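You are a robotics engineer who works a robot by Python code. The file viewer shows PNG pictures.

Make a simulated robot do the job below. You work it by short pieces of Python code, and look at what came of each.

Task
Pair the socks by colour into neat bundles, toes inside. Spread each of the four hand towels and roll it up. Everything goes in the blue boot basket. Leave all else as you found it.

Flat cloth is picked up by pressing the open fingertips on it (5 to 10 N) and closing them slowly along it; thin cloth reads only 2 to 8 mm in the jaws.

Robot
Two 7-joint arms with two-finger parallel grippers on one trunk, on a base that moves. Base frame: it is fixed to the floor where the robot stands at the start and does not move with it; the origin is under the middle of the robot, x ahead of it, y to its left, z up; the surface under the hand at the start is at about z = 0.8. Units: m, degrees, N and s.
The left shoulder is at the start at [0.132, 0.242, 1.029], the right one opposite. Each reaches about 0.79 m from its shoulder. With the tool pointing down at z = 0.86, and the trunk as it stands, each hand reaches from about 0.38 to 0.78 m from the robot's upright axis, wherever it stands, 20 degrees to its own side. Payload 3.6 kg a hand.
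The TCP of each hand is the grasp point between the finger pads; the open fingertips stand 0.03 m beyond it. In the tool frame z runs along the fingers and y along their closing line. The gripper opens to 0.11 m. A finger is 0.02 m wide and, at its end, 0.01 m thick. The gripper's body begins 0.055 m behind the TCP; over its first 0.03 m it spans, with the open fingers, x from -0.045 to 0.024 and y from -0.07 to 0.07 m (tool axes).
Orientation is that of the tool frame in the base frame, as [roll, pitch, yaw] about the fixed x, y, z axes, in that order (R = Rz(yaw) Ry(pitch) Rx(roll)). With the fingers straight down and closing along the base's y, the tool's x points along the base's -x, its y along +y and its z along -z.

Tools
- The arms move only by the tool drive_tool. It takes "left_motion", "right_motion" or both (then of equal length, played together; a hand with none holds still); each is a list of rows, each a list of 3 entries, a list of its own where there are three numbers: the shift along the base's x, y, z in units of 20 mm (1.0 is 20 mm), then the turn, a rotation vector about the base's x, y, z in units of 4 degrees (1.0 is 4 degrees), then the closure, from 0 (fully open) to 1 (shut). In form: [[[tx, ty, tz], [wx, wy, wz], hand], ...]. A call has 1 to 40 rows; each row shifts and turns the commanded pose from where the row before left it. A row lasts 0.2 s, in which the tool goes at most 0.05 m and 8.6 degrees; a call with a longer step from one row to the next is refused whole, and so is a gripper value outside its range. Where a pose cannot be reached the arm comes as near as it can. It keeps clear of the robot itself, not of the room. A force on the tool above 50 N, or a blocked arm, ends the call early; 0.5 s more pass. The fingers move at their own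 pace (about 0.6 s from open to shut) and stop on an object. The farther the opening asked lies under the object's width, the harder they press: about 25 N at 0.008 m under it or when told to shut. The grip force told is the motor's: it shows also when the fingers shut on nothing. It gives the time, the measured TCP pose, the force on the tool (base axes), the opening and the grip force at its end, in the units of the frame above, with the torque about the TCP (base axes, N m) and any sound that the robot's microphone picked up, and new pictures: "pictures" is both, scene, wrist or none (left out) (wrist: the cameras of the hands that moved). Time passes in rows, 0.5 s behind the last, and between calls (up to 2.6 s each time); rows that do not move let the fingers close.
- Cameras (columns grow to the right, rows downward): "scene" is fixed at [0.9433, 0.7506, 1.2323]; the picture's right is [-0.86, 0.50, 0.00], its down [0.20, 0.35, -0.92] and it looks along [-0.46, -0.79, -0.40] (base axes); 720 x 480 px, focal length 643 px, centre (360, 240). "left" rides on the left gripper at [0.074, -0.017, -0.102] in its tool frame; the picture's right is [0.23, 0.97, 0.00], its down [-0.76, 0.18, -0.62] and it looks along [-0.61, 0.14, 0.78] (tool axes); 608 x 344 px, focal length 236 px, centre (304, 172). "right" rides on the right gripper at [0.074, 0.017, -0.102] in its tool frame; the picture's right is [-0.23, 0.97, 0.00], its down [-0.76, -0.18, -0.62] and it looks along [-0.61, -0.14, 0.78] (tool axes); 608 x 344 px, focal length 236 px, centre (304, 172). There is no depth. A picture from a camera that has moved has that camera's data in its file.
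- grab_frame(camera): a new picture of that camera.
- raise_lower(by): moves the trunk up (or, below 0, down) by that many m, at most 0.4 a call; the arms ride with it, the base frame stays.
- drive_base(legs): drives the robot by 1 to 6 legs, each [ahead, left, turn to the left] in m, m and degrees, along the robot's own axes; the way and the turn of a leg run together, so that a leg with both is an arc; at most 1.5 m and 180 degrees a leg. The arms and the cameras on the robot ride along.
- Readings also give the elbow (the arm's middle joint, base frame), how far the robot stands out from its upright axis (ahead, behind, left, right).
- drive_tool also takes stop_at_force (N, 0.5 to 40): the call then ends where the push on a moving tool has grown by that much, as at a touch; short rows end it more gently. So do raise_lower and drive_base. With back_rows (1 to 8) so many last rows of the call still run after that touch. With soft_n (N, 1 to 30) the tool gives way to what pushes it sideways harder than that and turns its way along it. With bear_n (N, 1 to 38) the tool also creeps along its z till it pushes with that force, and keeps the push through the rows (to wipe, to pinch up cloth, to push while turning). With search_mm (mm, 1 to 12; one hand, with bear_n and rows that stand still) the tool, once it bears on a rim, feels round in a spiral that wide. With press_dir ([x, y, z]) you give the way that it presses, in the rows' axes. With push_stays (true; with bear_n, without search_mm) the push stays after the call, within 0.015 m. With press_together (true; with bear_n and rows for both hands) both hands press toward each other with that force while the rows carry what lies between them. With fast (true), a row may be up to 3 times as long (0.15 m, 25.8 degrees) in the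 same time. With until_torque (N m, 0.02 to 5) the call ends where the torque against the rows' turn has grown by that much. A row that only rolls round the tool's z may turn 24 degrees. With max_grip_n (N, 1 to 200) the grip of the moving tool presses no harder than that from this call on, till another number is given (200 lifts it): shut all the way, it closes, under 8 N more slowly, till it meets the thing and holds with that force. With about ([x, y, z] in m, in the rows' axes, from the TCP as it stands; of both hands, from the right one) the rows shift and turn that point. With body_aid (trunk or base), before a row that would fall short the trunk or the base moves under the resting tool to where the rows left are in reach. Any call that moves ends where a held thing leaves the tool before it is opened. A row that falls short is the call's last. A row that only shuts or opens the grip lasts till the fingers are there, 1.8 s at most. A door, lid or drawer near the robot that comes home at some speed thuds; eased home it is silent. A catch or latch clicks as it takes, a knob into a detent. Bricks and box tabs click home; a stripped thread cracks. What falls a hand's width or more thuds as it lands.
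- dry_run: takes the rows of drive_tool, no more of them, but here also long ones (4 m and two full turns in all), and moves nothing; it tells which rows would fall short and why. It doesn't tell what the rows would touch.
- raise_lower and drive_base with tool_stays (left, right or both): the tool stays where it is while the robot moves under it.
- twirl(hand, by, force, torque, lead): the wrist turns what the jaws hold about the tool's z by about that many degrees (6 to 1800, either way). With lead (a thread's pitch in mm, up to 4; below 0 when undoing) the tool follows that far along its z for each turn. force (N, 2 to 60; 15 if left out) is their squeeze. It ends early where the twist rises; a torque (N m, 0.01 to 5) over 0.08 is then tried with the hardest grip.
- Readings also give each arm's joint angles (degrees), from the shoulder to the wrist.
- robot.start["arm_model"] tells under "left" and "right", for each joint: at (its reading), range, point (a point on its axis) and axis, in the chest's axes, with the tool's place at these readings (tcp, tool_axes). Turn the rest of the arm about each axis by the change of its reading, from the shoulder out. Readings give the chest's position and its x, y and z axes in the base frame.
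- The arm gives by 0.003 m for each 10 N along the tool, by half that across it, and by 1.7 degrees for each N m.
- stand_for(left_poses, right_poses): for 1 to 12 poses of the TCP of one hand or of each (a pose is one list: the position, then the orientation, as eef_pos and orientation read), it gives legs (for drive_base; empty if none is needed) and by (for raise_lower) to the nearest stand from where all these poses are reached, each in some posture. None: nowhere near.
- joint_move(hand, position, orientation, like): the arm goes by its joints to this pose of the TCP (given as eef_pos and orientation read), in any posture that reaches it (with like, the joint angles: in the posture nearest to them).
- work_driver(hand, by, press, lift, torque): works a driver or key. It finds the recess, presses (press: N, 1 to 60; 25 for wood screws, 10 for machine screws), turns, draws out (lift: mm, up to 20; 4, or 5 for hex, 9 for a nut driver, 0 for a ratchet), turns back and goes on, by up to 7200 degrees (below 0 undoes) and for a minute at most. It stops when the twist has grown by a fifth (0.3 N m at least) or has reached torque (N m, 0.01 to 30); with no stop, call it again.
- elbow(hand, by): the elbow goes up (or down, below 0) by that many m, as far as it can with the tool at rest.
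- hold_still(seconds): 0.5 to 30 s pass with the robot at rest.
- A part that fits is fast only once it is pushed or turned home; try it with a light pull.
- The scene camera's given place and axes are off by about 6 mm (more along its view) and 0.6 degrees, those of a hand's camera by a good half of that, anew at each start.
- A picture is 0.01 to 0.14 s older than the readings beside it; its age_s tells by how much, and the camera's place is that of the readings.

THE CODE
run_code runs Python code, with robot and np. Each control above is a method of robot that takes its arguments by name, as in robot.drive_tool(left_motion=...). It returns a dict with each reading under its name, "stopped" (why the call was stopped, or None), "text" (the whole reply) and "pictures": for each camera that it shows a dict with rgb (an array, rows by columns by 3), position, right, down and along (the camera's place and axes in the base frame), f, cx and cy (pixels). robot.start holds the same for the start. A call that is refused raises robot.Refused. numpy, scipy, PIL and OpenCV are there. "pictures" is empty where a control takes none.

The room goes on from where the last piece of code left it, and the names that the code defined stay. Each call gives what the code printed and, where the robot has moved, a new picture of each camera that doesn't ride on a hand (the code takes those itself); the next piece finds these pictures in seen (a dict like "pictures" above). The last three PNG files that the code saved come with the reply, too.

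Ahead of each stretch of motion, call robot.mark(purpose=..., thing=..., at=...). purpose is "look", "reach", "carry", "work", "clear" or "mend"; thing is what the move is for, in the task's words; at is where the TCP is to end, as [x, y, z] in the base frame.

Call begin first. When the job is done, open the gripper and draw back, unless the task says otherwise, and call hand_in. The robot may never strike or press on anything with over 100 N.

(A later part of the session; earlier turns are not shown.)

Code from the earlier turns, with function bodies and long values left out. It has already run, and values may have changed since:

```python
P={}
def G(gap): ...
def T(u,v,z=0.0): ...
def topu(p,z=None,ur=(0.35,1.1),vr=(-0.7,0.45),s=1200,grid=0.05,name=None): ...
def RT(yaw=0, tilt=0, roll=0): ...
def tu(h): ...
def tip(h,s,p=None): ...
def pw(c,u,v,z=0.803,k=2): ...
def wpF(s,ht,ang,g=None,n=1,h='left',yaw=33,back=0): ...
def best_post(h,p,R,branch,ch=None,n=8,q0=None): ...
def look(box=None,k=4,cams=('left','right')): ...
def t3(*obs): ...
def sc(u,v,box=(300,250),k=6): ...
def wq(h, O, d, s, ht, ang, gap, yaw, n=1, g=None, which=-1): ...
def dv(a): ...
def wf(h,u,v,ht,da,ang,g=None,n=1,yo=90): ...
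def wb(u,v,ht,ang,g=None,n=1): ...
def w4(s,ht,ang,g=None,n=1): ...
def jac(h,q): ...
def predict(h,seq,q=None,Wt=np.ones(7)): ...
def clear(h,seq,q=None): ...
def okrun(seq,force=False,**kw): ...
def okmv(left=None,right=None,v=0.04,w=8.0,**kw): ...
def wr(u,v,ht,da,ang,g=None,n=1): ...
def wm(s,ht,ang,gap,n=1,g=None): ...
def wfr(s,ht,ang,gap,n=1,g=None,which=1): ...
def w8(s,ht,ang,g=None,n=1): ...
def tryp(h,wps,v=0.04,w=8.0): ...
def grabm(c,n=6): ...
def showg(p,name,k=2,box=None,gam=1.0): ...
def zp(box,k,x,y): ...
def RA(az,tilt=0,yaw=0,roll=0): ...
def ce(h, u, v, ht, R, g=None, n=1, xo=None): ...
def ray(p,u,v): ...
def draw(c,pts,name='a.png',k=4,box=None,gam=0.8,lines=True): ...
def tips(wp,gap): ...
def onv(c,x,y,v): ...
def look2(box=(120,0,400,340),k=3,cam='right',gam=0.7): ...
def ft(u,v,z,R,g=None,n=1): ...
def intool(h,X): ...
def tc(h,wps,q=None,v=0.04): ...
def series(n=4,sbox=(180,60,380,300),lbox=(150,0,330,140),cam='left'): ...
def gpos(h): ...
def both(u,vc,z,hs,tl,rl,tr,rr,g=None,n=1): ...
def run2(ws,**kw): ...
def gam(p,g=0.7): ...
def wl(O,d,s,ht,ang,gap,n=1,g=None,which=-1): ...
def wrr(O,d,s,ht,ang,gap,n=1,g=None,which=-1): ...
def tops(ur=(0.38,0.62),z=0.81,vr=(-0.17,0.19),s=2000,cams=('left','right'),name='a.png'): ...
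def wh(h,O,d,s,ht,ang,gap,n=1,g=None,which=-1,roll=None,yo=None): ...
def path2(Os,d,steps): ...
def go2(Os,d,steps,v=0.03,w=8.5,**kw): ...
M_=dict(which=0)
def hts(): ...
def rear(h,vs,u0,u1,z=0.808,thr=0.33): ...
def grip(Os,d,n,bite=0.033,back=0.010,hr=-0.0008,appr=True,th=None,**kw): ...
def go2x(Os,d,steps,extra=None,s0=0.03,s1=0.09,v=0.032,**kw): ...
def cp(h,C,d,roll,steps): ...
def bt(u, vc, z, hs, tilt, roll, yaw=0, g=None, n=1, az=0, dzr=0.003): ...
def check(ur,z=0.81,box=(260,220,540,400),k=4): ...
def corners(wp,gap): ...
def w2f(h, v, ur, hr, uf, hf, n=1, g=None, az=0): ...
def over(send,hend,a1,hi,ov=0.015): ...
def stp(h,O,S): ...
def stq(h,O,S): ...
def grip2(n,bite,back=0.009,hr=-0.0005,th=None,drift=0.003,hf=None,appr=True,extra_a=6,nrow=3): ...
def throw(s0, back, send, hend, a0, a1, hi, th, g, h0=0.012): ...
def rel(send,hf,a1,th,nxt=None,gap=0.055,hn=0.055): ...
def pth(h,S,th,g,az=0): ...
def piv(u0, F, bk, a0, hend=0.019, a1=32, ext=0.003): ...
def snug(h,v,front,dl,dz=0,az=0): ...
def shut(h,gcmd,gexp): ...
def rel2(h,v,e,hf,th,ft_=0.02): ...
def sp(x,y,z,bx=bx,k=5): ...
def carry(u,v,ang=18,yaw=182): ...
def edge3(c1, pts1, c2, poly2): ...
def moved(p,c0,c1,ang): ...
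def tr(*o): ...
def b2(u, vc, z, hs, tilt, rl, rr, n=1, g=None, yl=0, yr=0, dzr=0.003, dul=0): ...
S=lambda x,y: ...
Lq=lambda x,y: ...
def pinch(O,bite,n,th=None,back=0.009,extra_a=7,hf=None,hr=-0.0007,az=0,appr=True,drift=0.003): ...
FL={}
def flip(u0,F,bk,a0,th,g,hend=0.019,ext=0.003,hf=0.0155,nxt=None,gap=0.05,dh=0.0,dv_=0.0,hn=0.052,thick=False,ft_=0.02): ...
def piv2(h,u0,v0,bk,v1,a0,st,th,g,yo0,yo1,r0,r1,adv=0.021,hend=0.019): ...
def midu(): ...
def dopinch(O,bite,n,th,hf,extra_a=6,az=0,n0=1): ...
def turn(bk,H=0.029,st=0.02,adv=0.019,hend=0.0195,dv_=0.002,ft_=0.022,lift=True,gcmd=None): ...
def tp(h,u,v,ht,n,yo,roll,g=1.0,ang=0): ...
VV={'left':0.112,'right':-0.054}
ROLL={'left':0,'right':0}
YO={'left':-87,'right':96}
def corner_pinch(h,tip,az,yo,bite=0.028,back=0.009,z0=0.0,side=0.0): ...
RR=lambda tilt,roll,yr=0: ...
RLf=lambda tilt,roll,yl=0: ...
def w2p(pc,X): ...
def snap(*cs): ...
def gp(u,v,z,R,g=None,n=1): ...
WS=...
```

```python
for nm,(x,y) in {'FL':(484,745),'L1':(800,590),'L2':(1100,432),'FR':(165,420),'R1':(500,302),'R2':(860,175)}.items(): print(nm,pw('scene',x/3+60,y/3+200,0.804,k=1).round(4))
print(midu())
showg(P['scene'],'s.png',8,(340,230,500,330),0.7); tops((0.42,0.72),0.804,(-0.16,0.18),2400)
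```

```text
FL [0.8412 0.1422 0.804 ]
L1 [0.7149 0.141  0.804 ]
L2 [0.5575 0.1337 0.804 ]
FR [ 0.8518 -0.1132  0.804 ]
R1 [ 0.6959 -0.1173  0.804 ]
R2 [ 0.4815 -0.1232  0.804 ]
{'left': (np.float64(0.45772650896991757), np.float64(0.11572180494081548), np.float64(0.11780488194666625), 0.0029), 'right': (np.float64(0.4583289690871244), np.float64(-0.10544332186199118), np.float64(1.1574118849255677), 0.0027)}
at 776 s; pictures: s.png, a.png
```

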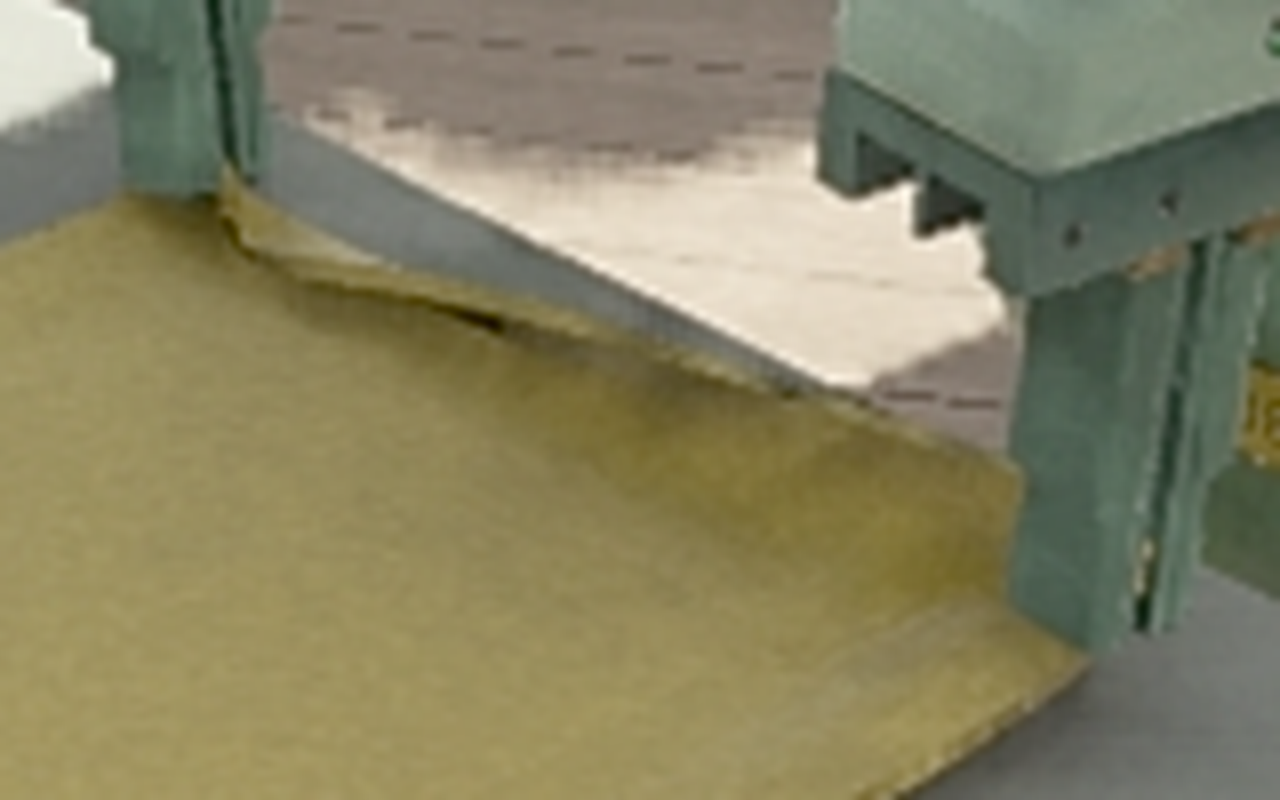

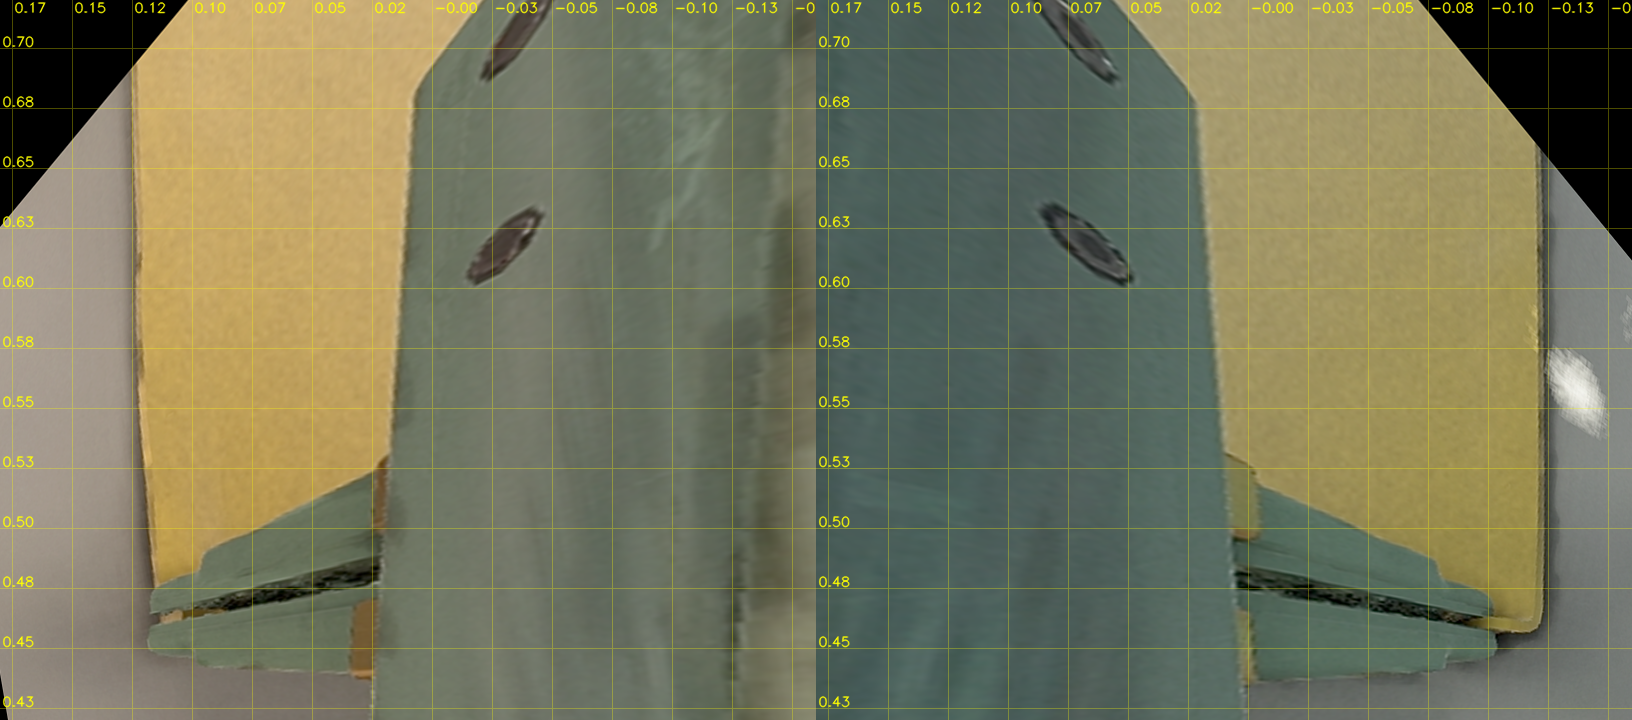

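```python
ROLL={'left':0,'right':3}; YO={'left':-89,'right':96}
W={}
for h,v,e in (('left',0.117,0.512),('right',-0.1075,0.529)):
    st=throw(0.459,0,e,0.019,0,31,0.036,0.003,1.0,h0=0.018)[1:]
    st[0]=st[0][:4]+(2,)+st[0][5:]
    W[h]=path2({h:(0,v)},dv(0),st+rel(e,0.0165,31,0.003))[h]
    W[h]+=path2({h:(0,{'left':0.105,'right':-0.095}[h])},dv(0),[(0.512,0.05,-12,0.045,3,M_)])[h]
robot.mark(purpose='work',thing='yellow towel: start the roll',at=W['left'][-1][0].round(3).tolist())
r=okmv(left=W['left'],right=W['right'],v=0.03,w=8.5)
check((0.44,0.62))
```

```text
left clear {'table': np.float64(0.149), 'basket': np.float64(0.445), 'tray': np.float64(0.126)} elbow zmin 1.045
right clear {'table': np.float64(0.152), 'basket': np.float64(0.101), 'tray': np.float64(0.465)} elbow zmin 1.039
DRY 14 every row is in reach
t=779.0 stopped=None
 left: [0.4847, 0.1798, 0.8796] [168.2, 0.1, 99.4] F=[0.0, -0.1, -0.1] gap=0.0449 gf=0.1 q=[122.1, 37.1, -95.0, 133.3, 121.1, -104.3, 40.2]
 right: [0.5148, -0.02, 0.8842] [-167.7, 1.8, -75.5] F=[0.0, 0.1, 0.7] gap=0.0454 gf=0.0 q=[119.4, 32.1, -91.3, 130.8, -125.3, 104.1, 150.3]
 left joints allow a turn about the tool's z of: [250.0, -160.0] | right joints allow a turn about the tool's z of: [50.0, -330.0]
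[np.float64(0.484), np.float64(0.484), np.float64(0.4975), np.float64(0.4975), np.float64(0.4965)] [np.float64(0.4905), np.float64(0.491), np.float64(0.488), np.float64(0.496), np.float64(0.495)]
at 779 s; pictures: scene, a.png, b.png, c.png
```

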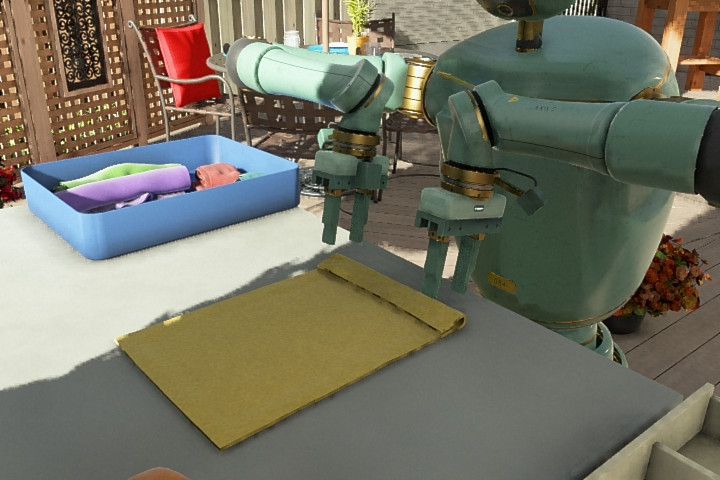

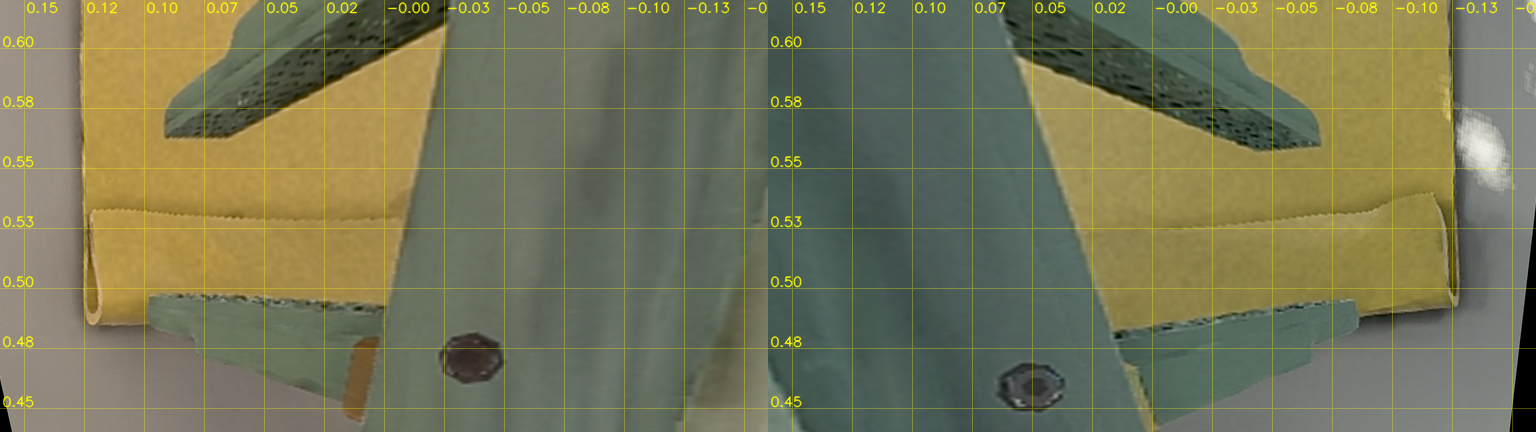

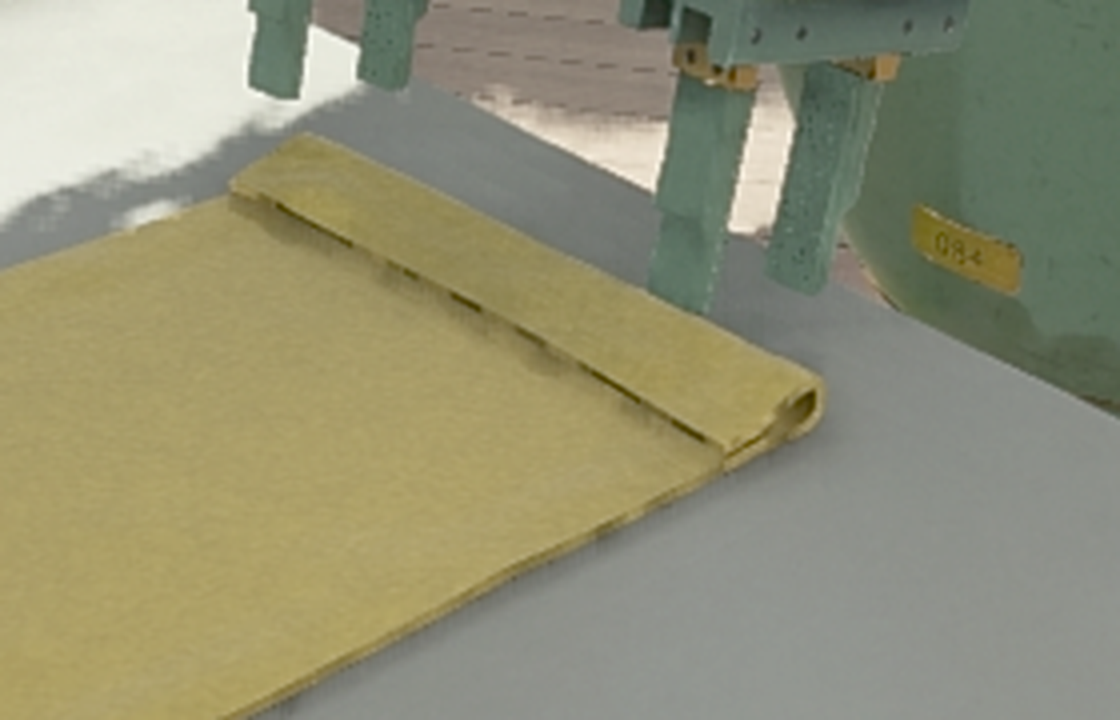

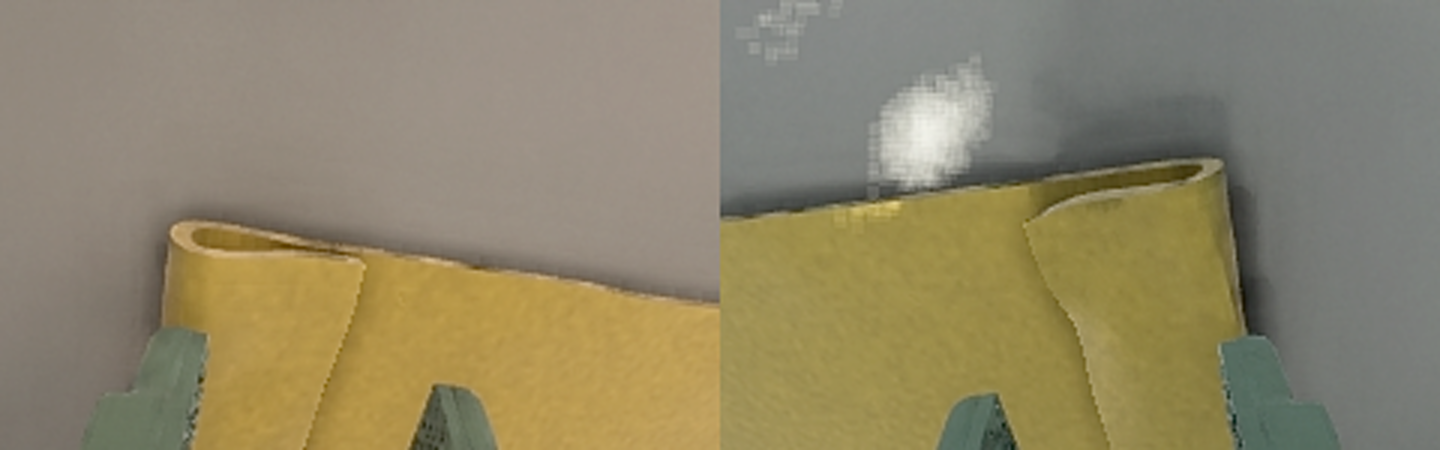

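```python
VV={'left':0.094,'right':-0.093}; ROLL={'left':0,'right':0}; YO={'left':-89,'right':95}
O={'left':0.4845,'right':0.4885}
robot.mark(purpose='work',thing='yellow towel: roll it up',at=T(0.50,0.094,0.835).round(3).tolist())
W=pinch(O,{'left':0.033,'right':0.031},2)
print(FL)
r=okmv(left=W['left'],right=W['right'],v=0.03,w=8.5); hts()
check((0.44,0.62))
```

```text
{'left': {'th': 0.008199999999999999, 'a': np.float64(-13.150639827941038), 's0': 0.025900000000000003, 'g': 0.990909090909091, 'u0': 0.5104}, 'right': {'th': 0.008199999999999999, 'a': np.float64(-13.084783886988223), 's0': 0.0239, 'g': 0.990909090909091, 'u0': 0.5124}}
left clear {'table': np.float64(0.157), 'basket': np.float64(0.425), 'tray': np.float64(0.131)} elbow zmin 1.053
right clear {'table': np.float64(0.161), 'basket': np.float64(0.111), 'tray': np.float64(0.445)} elbow zmin 1.052
DRY 11 every row is in reach
t=786.8 stopped=None
 left: [0.4828, 0.1668, 0.8354] [166.8, 0.5, 99.6] F=[-0.8, -1.6, 5.5] gap=0.0084 gf=9.5 q=[115.0, 34.3, -97.5, 134.3, 110.5, -103.6, 44.6]
 right: [0.5127, -0.0167, 0.8397] [-167.0, -1.1, -76.4] F=[-1.1, -1.5, 8.9] gap=0.0067 gf=21.3 q=[116.5, 28.7, -97.8, 130.7, -132.1, 102.6, 155.3]
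 left joints allow a turn about the tool's z of: [240.0, -130.0] | right joints allow a turn about the tool's z of: [40.0, -350.0]
left rear [0.5051 0.0925 0.0042] front [0.5133 0.0927 0.0062]
right rear [ 0.508  -0.0934  0.0057] front [ 0.5145 -0.0929  0.0072]
[np.float64(0.4985), np.float64(0.5025), np.float64(0.5085), np.float64(0.5105), np.float64(0.512)] [np.float64(0.5055), np.float64(0.507), np.float64(0.51), np.float64(0.511), np.float64(0.513)]
at 787 s; pictures: scene, a.png, b.png, c.png
```

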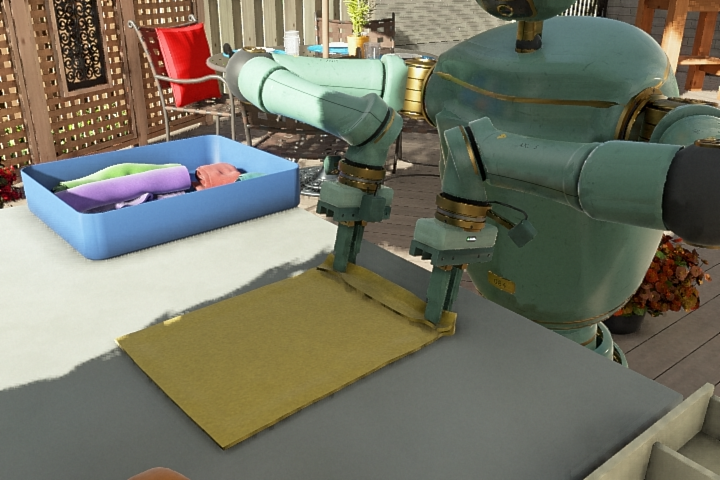

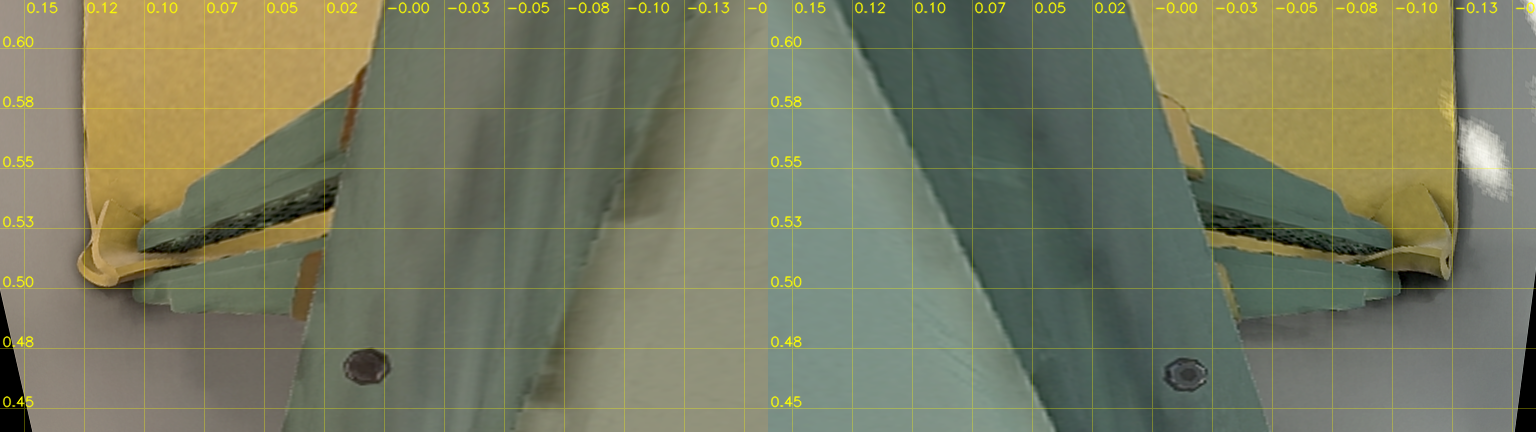

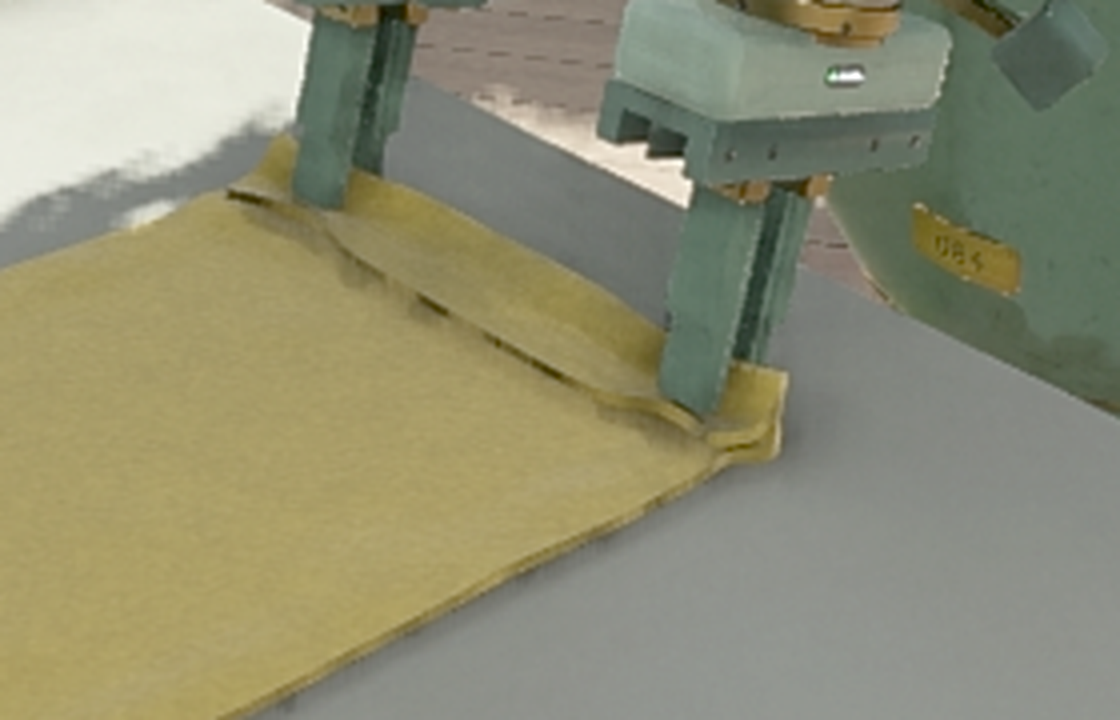

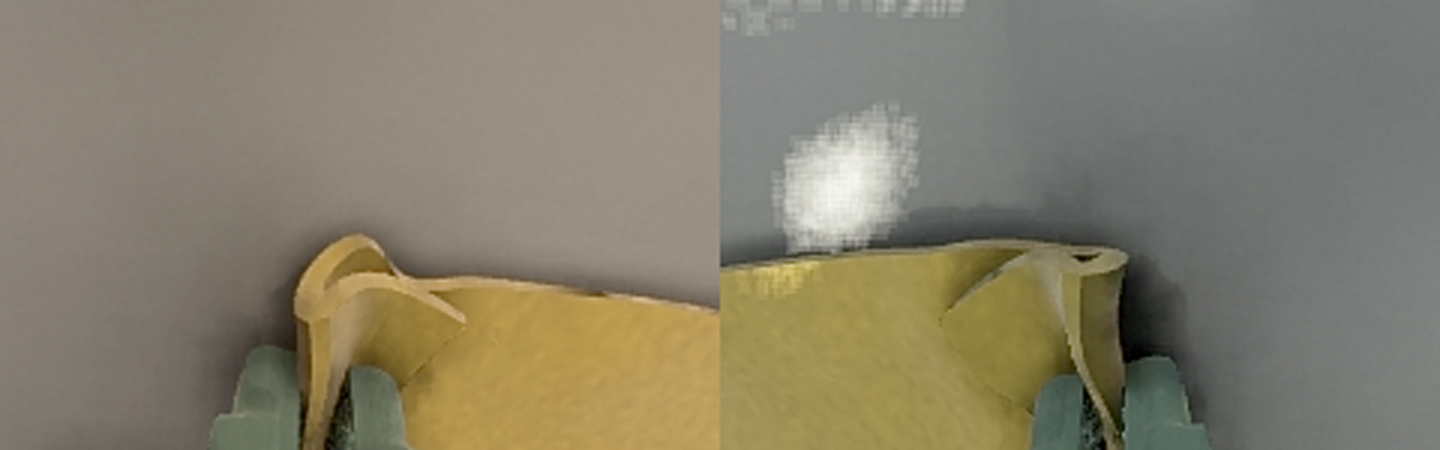

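```python
M=midu(); print(M)
W=flip({h:M[h][0] for h in M},{'left':0.532,'right':0.533},0.0,-13,{'left':0.0084,'right':0.0067},G(0.001),hend=0.019,ext=0.004,nxt=0.004,dh=0.002,dv_=0.0)
r=okmv(left=W['left'],right=W['right'],v=0.03,w=8.5)
check((0.47,0.65))
```

```text
{'left': (np.float64(0.509168007045012), np.float64(0.09259361840351564), np.float64(-13.206816128318552), 0.0084), 'right': (np.float64(0.5112099162827267), np.float64(-0.09314985586388379), np.float64(-13.045540205319126), 0.0067)}
left clear {'table': np.float64(0.147), 'basket': np.float64(0.422), 'tray': np.float64(0.131)} elbow zmin 1.045
right clear {'table': np.float64(0.15), 'basket': np.float64(0.112), 'tray': np.float64(0.441)} elbow zmin 1.045
DRY 19 every row is in reach
t=791.1 stopped=None
 left: [0.5156, 0.1733, 0.8801] [168.0, -0.1, 99.7] F=[-0.2, -0.2, -0.2] gap=0.0502 gf=0.1 q=[121.6, 34.5, -95.3, 126.6, 120.6, -104.2, 36.3]
 right: [0.5434, -0.012, 0.8821] [-167.7, -0.8, -76.8] F=[-0.1, -0.4, 0.6] gap=0.0498 gf=0.1 q=[121.2, 29.4, -94.4, 123.9, -124.8, 104.0, 146.9]
 left joints allow a turn about the tool's z of: [240.0, -170.0] | right joints allow a turn about the tool's z of: [50.0, -330.0]
[np.float64(0.475), np.float64(0.476), np.float64(0.478), np.float64(0.481), np.float64(0.4835)] [np.float64(0.526), np.float64(0.5255), np.float64(0.5225), np.float64(0.523), np.float64(0.521)]
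at 791 s; pictures: scene, a.png, b.png, c.png
```

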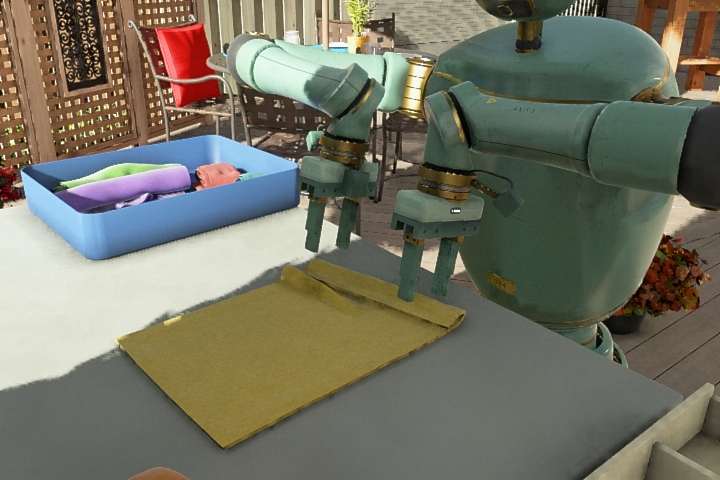

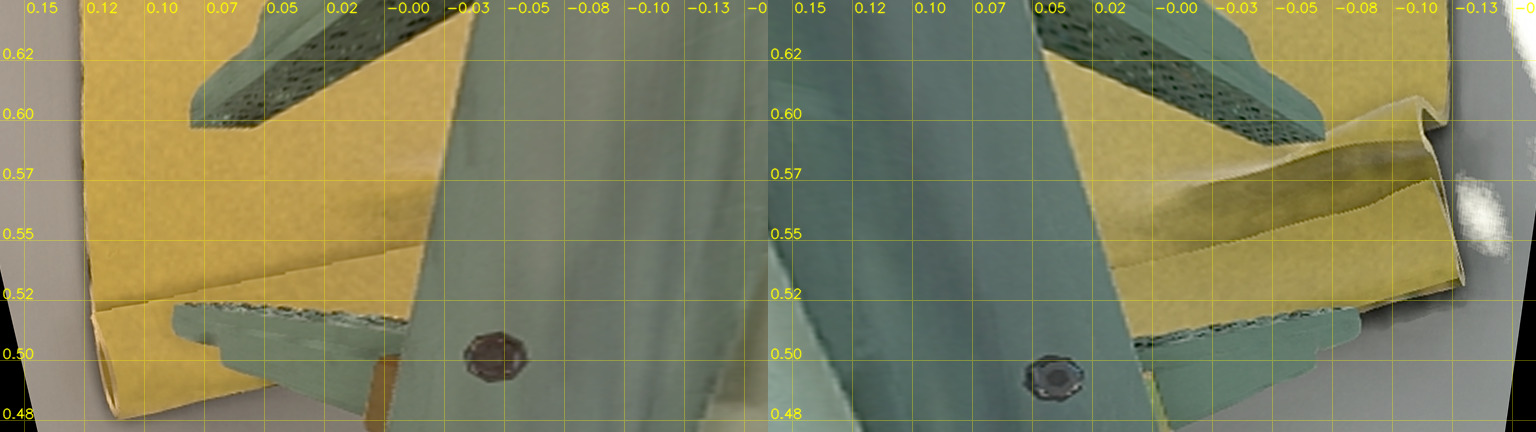

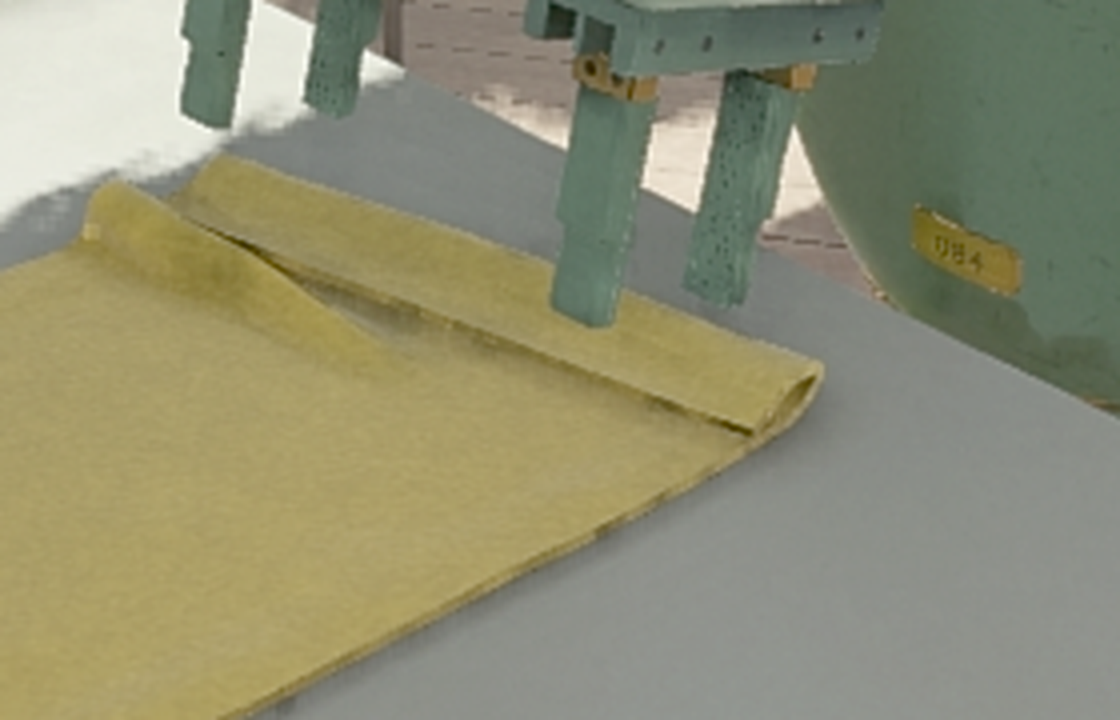

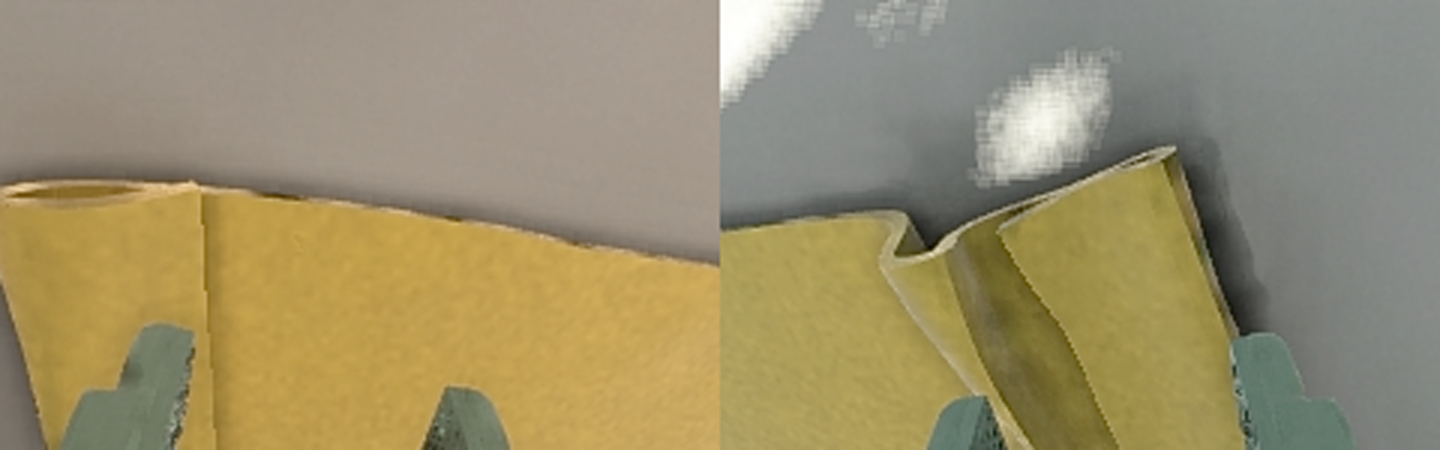

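```python
VV={'left':0.083,'right':-0.099}
O={'left':0.4805,'right':0.5245}
robot.mark(purpose='mend',thing='yellow towel: regrip the fold and pull the ridge flat',at=T(0.50,0.094,0.845).round(3).tolist())
W=pinch(O,{'left':0.033,'right':0.031},2,az=12)
for h in W: W[h][0]=W[h][0][:3]+(3,)
r=okmv(left=W['left'],right=W['right'],v=0.03,w=8.5); hts(); print(midu())
check((0.44,0.65))
```

```text
left clear {'table': np.float64(0.157), 'basket': np.float64(0.41), 'tray': np.float64(0.145)} elbow zmin 1.068
right clear {'table': np.float64(0.161), 'basket': np.float64(0.114), 'tray': np.float64(0.454)} elbow zmin 1.058
DRY 13 every row is in reach
t=795.0 stopped=None
 left: [0.4796, 0.1609, 0.8339] [167.0, 0.3, 111.3] F=[-0.5, -0.3, 1.6] gap=0.0115 gf=21.9 q=[119.1, 30.3, -102.0, 133.1, 111.9, -101.7, 58.0]
 right: [0.549, -0.0134, 0.8383] [-167.3, -1.3, -64.2] F=[-0.7, -0.3, 4.2] gap=0.0073 gf=20.2 q=[116.7, 30.9, -99.2, 124.3, -128.8, 96.0, 137.9]
 left joints allow a turn about the tool's z of: [260.0, -120.0] | right joints allow a turn about the tool's z of: [60.0, -320.0]
left rear [0.4994 0.0875 0.0024] front [0.5103 0.0899 0.005 ]
right rear [ 0.5439 -0.0951  0.0042] front [ 0.5507 -0.093   0.0058]
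{'left': (np.float64(0.5048848709559937), np.float64(0.08870808157747381), np.float64(-12.755298169541204), 0.0115), 'right': (np.float64(0.5473202500327052), np.float64(-0.09402820486183083), np.float64(-12.519254323424027), 0.0073)}
[np.float64(0.4875), np.float64(0.4885), np.float64(0.5005), np.float64(0.5055), np.float64(0.5085)] [np.float64(0.539), np.float64(0.5395), np.float64(0.5445), np.float64(0.543), np.float64(0.5425)]
at 795 s; pictures: scene, a.png, b.png, c.png
```

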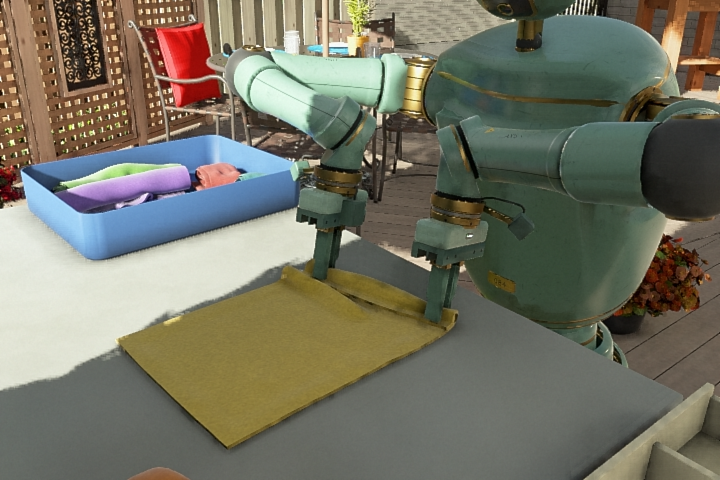

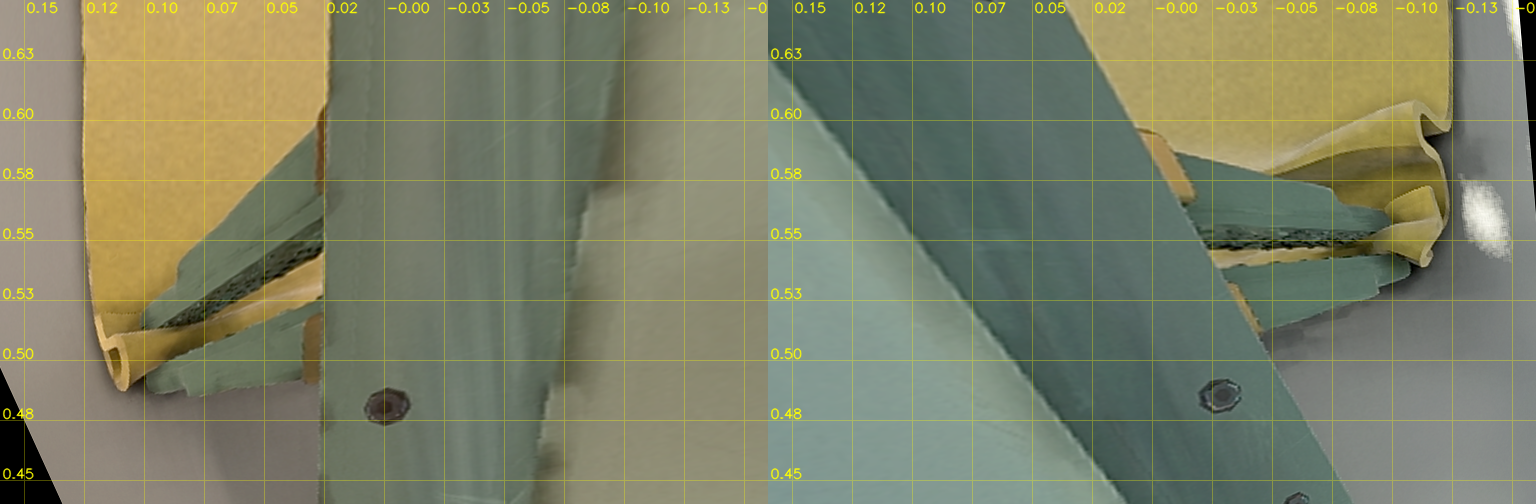

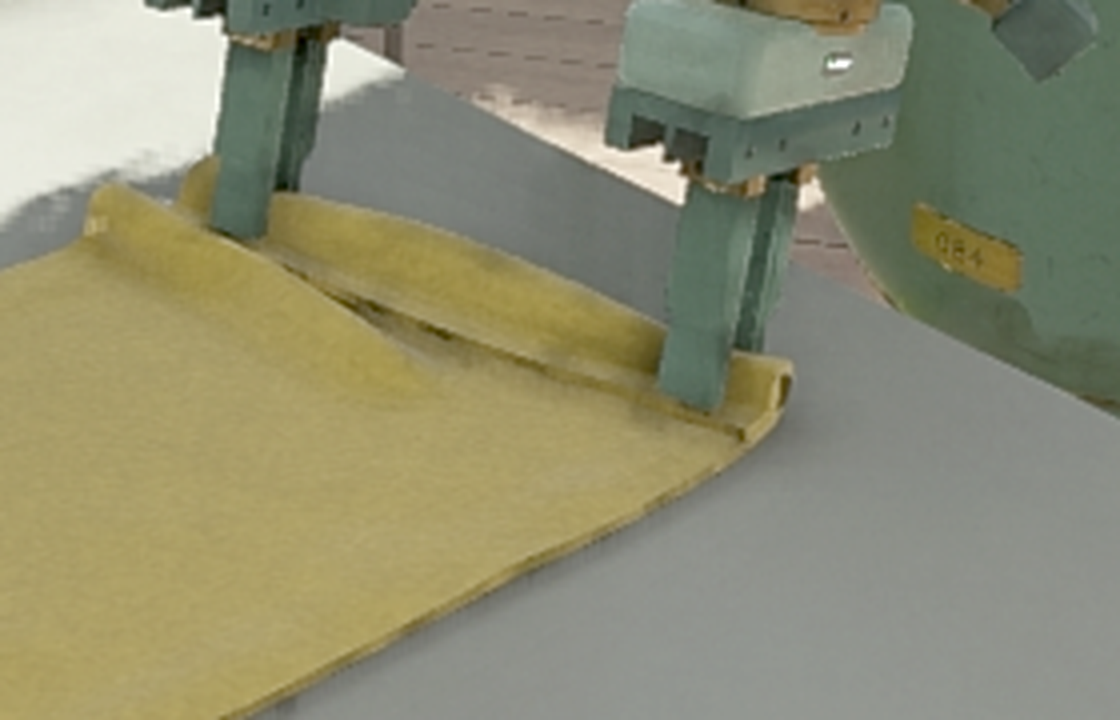

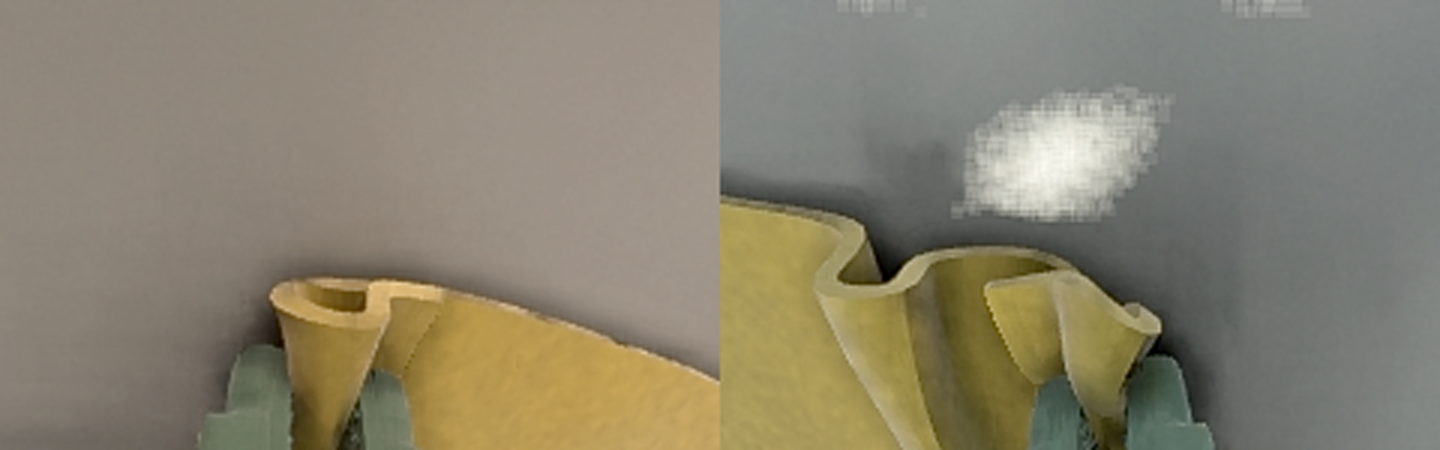

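```python
K=dict(g=G(0.001))
W={'left':[wh('left',(0,0.090),dv(0),0.500,0.012,-10,0.011,2,G(0.001),0,roll=0,yo=-82),wh('left',(0,0.094),dv(0),0.488,0.014,-5,0.011,3,G(0.001),0,roll=0,yo=-89)],
   'right':[wh('right',(0,-0.095),dv(0),0.528,0.012,-10,0.007,2,G(0.001),0,roll=0,yo=102),wh('right',(0,-0.093),dv(0),0.490,0.014,-5,0.007,3,G(0.001),0,roll=0,yo=95)]}
r=okmv(left=W['left'],right=W['right'],v=0.03,w=8.5); print(midu())
check((0.44,0.65))
```

```text
left clear {'table': np.float64(0.164), 'basket': np.float64(0.418), 'tray': np.float64(0.142)} elbow zmin 1.066
right clear {'table': np.float64(0.168), 'basket': np.float64(0.117), 'tray': np.float64(0.45)} elbow zmin 1.061
DRY 5 every row is in reach
t=796.6 stopped=None
 left: [0.4662, 0.1659, 0.8442] [174.6, 0.0, 99.8] F=[-0.2, -0.1, -0.2] gap=0.0111 gf=21.9 q=[117.8, 34.3, -97.9, 132.6, 119.8, -101.0, 40.9]
 right: [0.4964, -0.0194, 0.847] [-175.3, -0.7, -76.4] F=[0.2, 0.1, 0.7] gap=0.0065 gf=18.7 q=[115.4, 29.1, -94.7, 128.6, -123.5, 104.1, 151.5]
 left joints allow a turn about the tool's z of: [250.0, -170.0] | right joints allow a turn about the tool's z of: [50.0, -330.0]
{'left': (np.float64(0.48858876853573296), np.float64(0.09438043217660179), np.float64(-5.398822689227158), 0.0111), 'right': (np.float64(0.4903983191649101), np.float64(-0.09356086353248254), np.float64(-4.743142839633741), 0.0065)}
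[np.float64(0.4795), np.float64(0.483), np.float64(0.4875), np.float64(0.4895), np.float64(0.4915)] [np.float64(0.482), np.float64(0.4835), np.float64(0.49), np.float64(0.491), np.float64(0.523)]
at 797 s; pictures: scene, a.png, b.png, c.png
```

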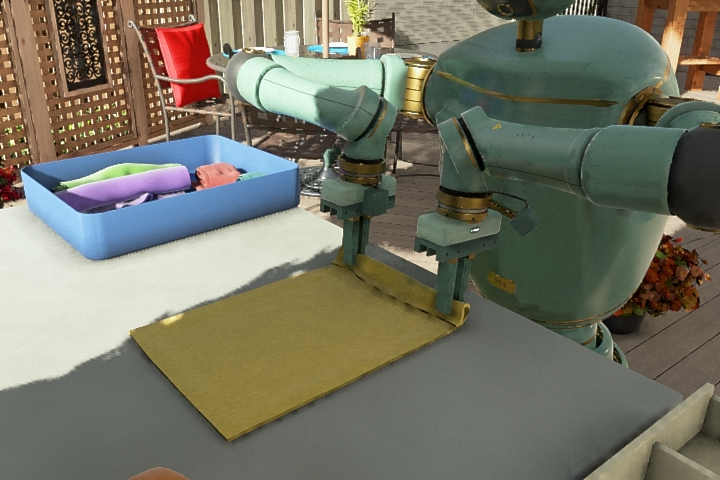

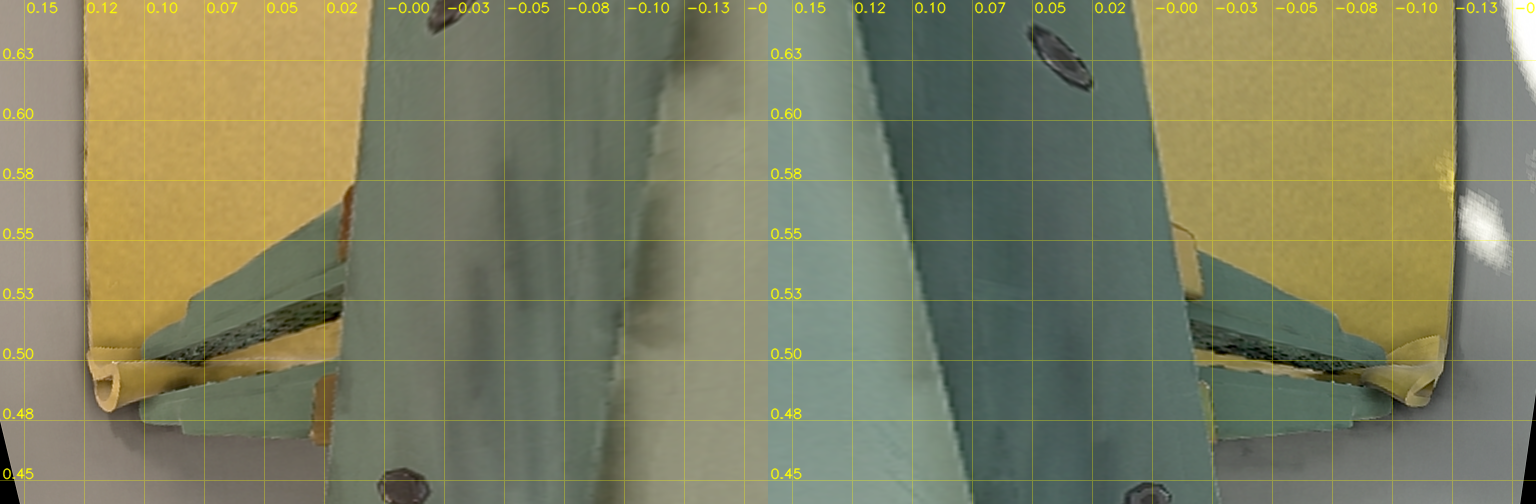

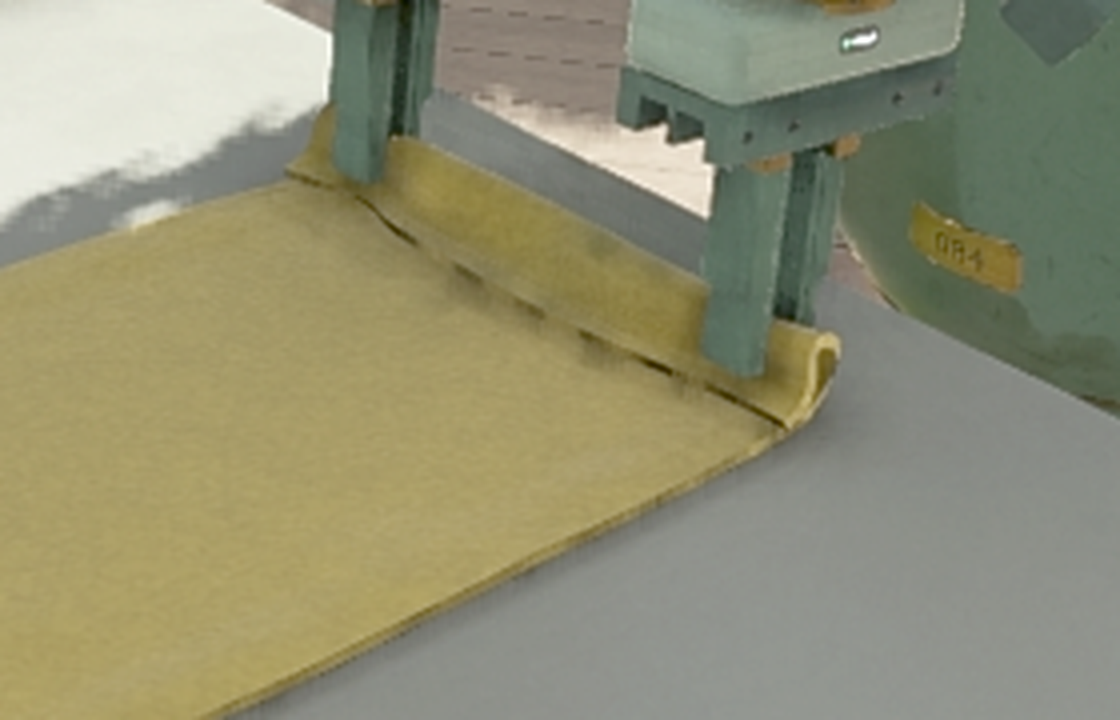

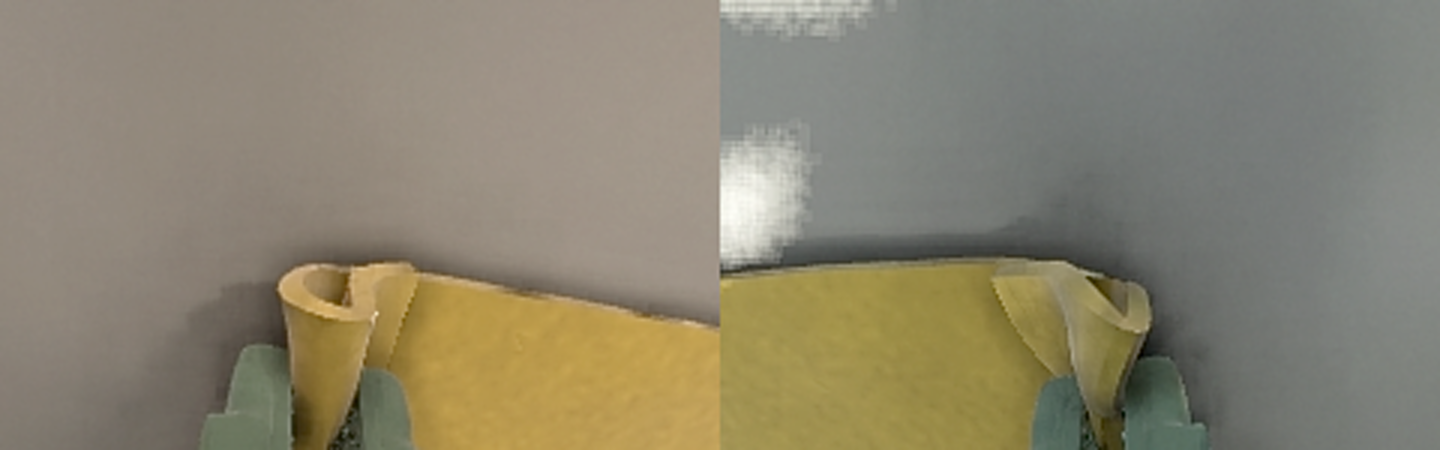

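```python
W={}
for h,v,th,e in (('left',0.094,0.011,0.537),('right',-0.093,0.0065,0.539)):
    S=[(0.492,0.025,3,1),(0.500,0.036,12,1),(0.513,0.036,21,1),(e-0.010,0.028,28,1),(e,0.019,32,2)]
    W[h]=pth(h,[(u,v,ht,a,YO[h],n) for u,ht,a,n in S],th,G(0.001))+rel2(h,v,e,0.014,th,0.018)[:3]
    W[h]+=path2({h:(0,v)},dv(0),[(e+0.02,0.055,0,0.05,2,M_),(e+0.004,0.055,-12,0.052,2,M_)])[h]
robot.mark(purpose='work',thing='yellow towel: roll it up',at=W['left'][-1][0].round(3).tolist())
r=okmv(left=W['left'],right=W['right'],v=0.03,w=8.5)
check((0.47,0.65))
```

```text
left clear {'table': np.float64(0.131), 'basket': np.float64(0.417), 'tray': np.float64(0.096)} elbow zmin 1.008
right clear {'table': np.float64(0.139), 'basket': np.float64(0.114), 'tray': np.float64(0.438)} elbow zmin 1.045
DRY 18 left hand would fall short: row 10 (row 10: joint 5 at its end (1 is at the shoulder); short by 0.003 m and 1.0 degrees; another posture of the arm reaches the last pose; with body_aid the robot looks for a place from which the rows are in reach)
NOT RUN
[np.float64(0.479), np.float64(0.483), np.float64(0.487), np.float64(0.4895), np.float64(0.4915)] [np.float64(0.481), np.float64(0.4835), np.float64(0.49), np.float64(0.491), np.float64(0.523)]
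at 797 s; pictures: scene, a.png, b.png, c.png
```

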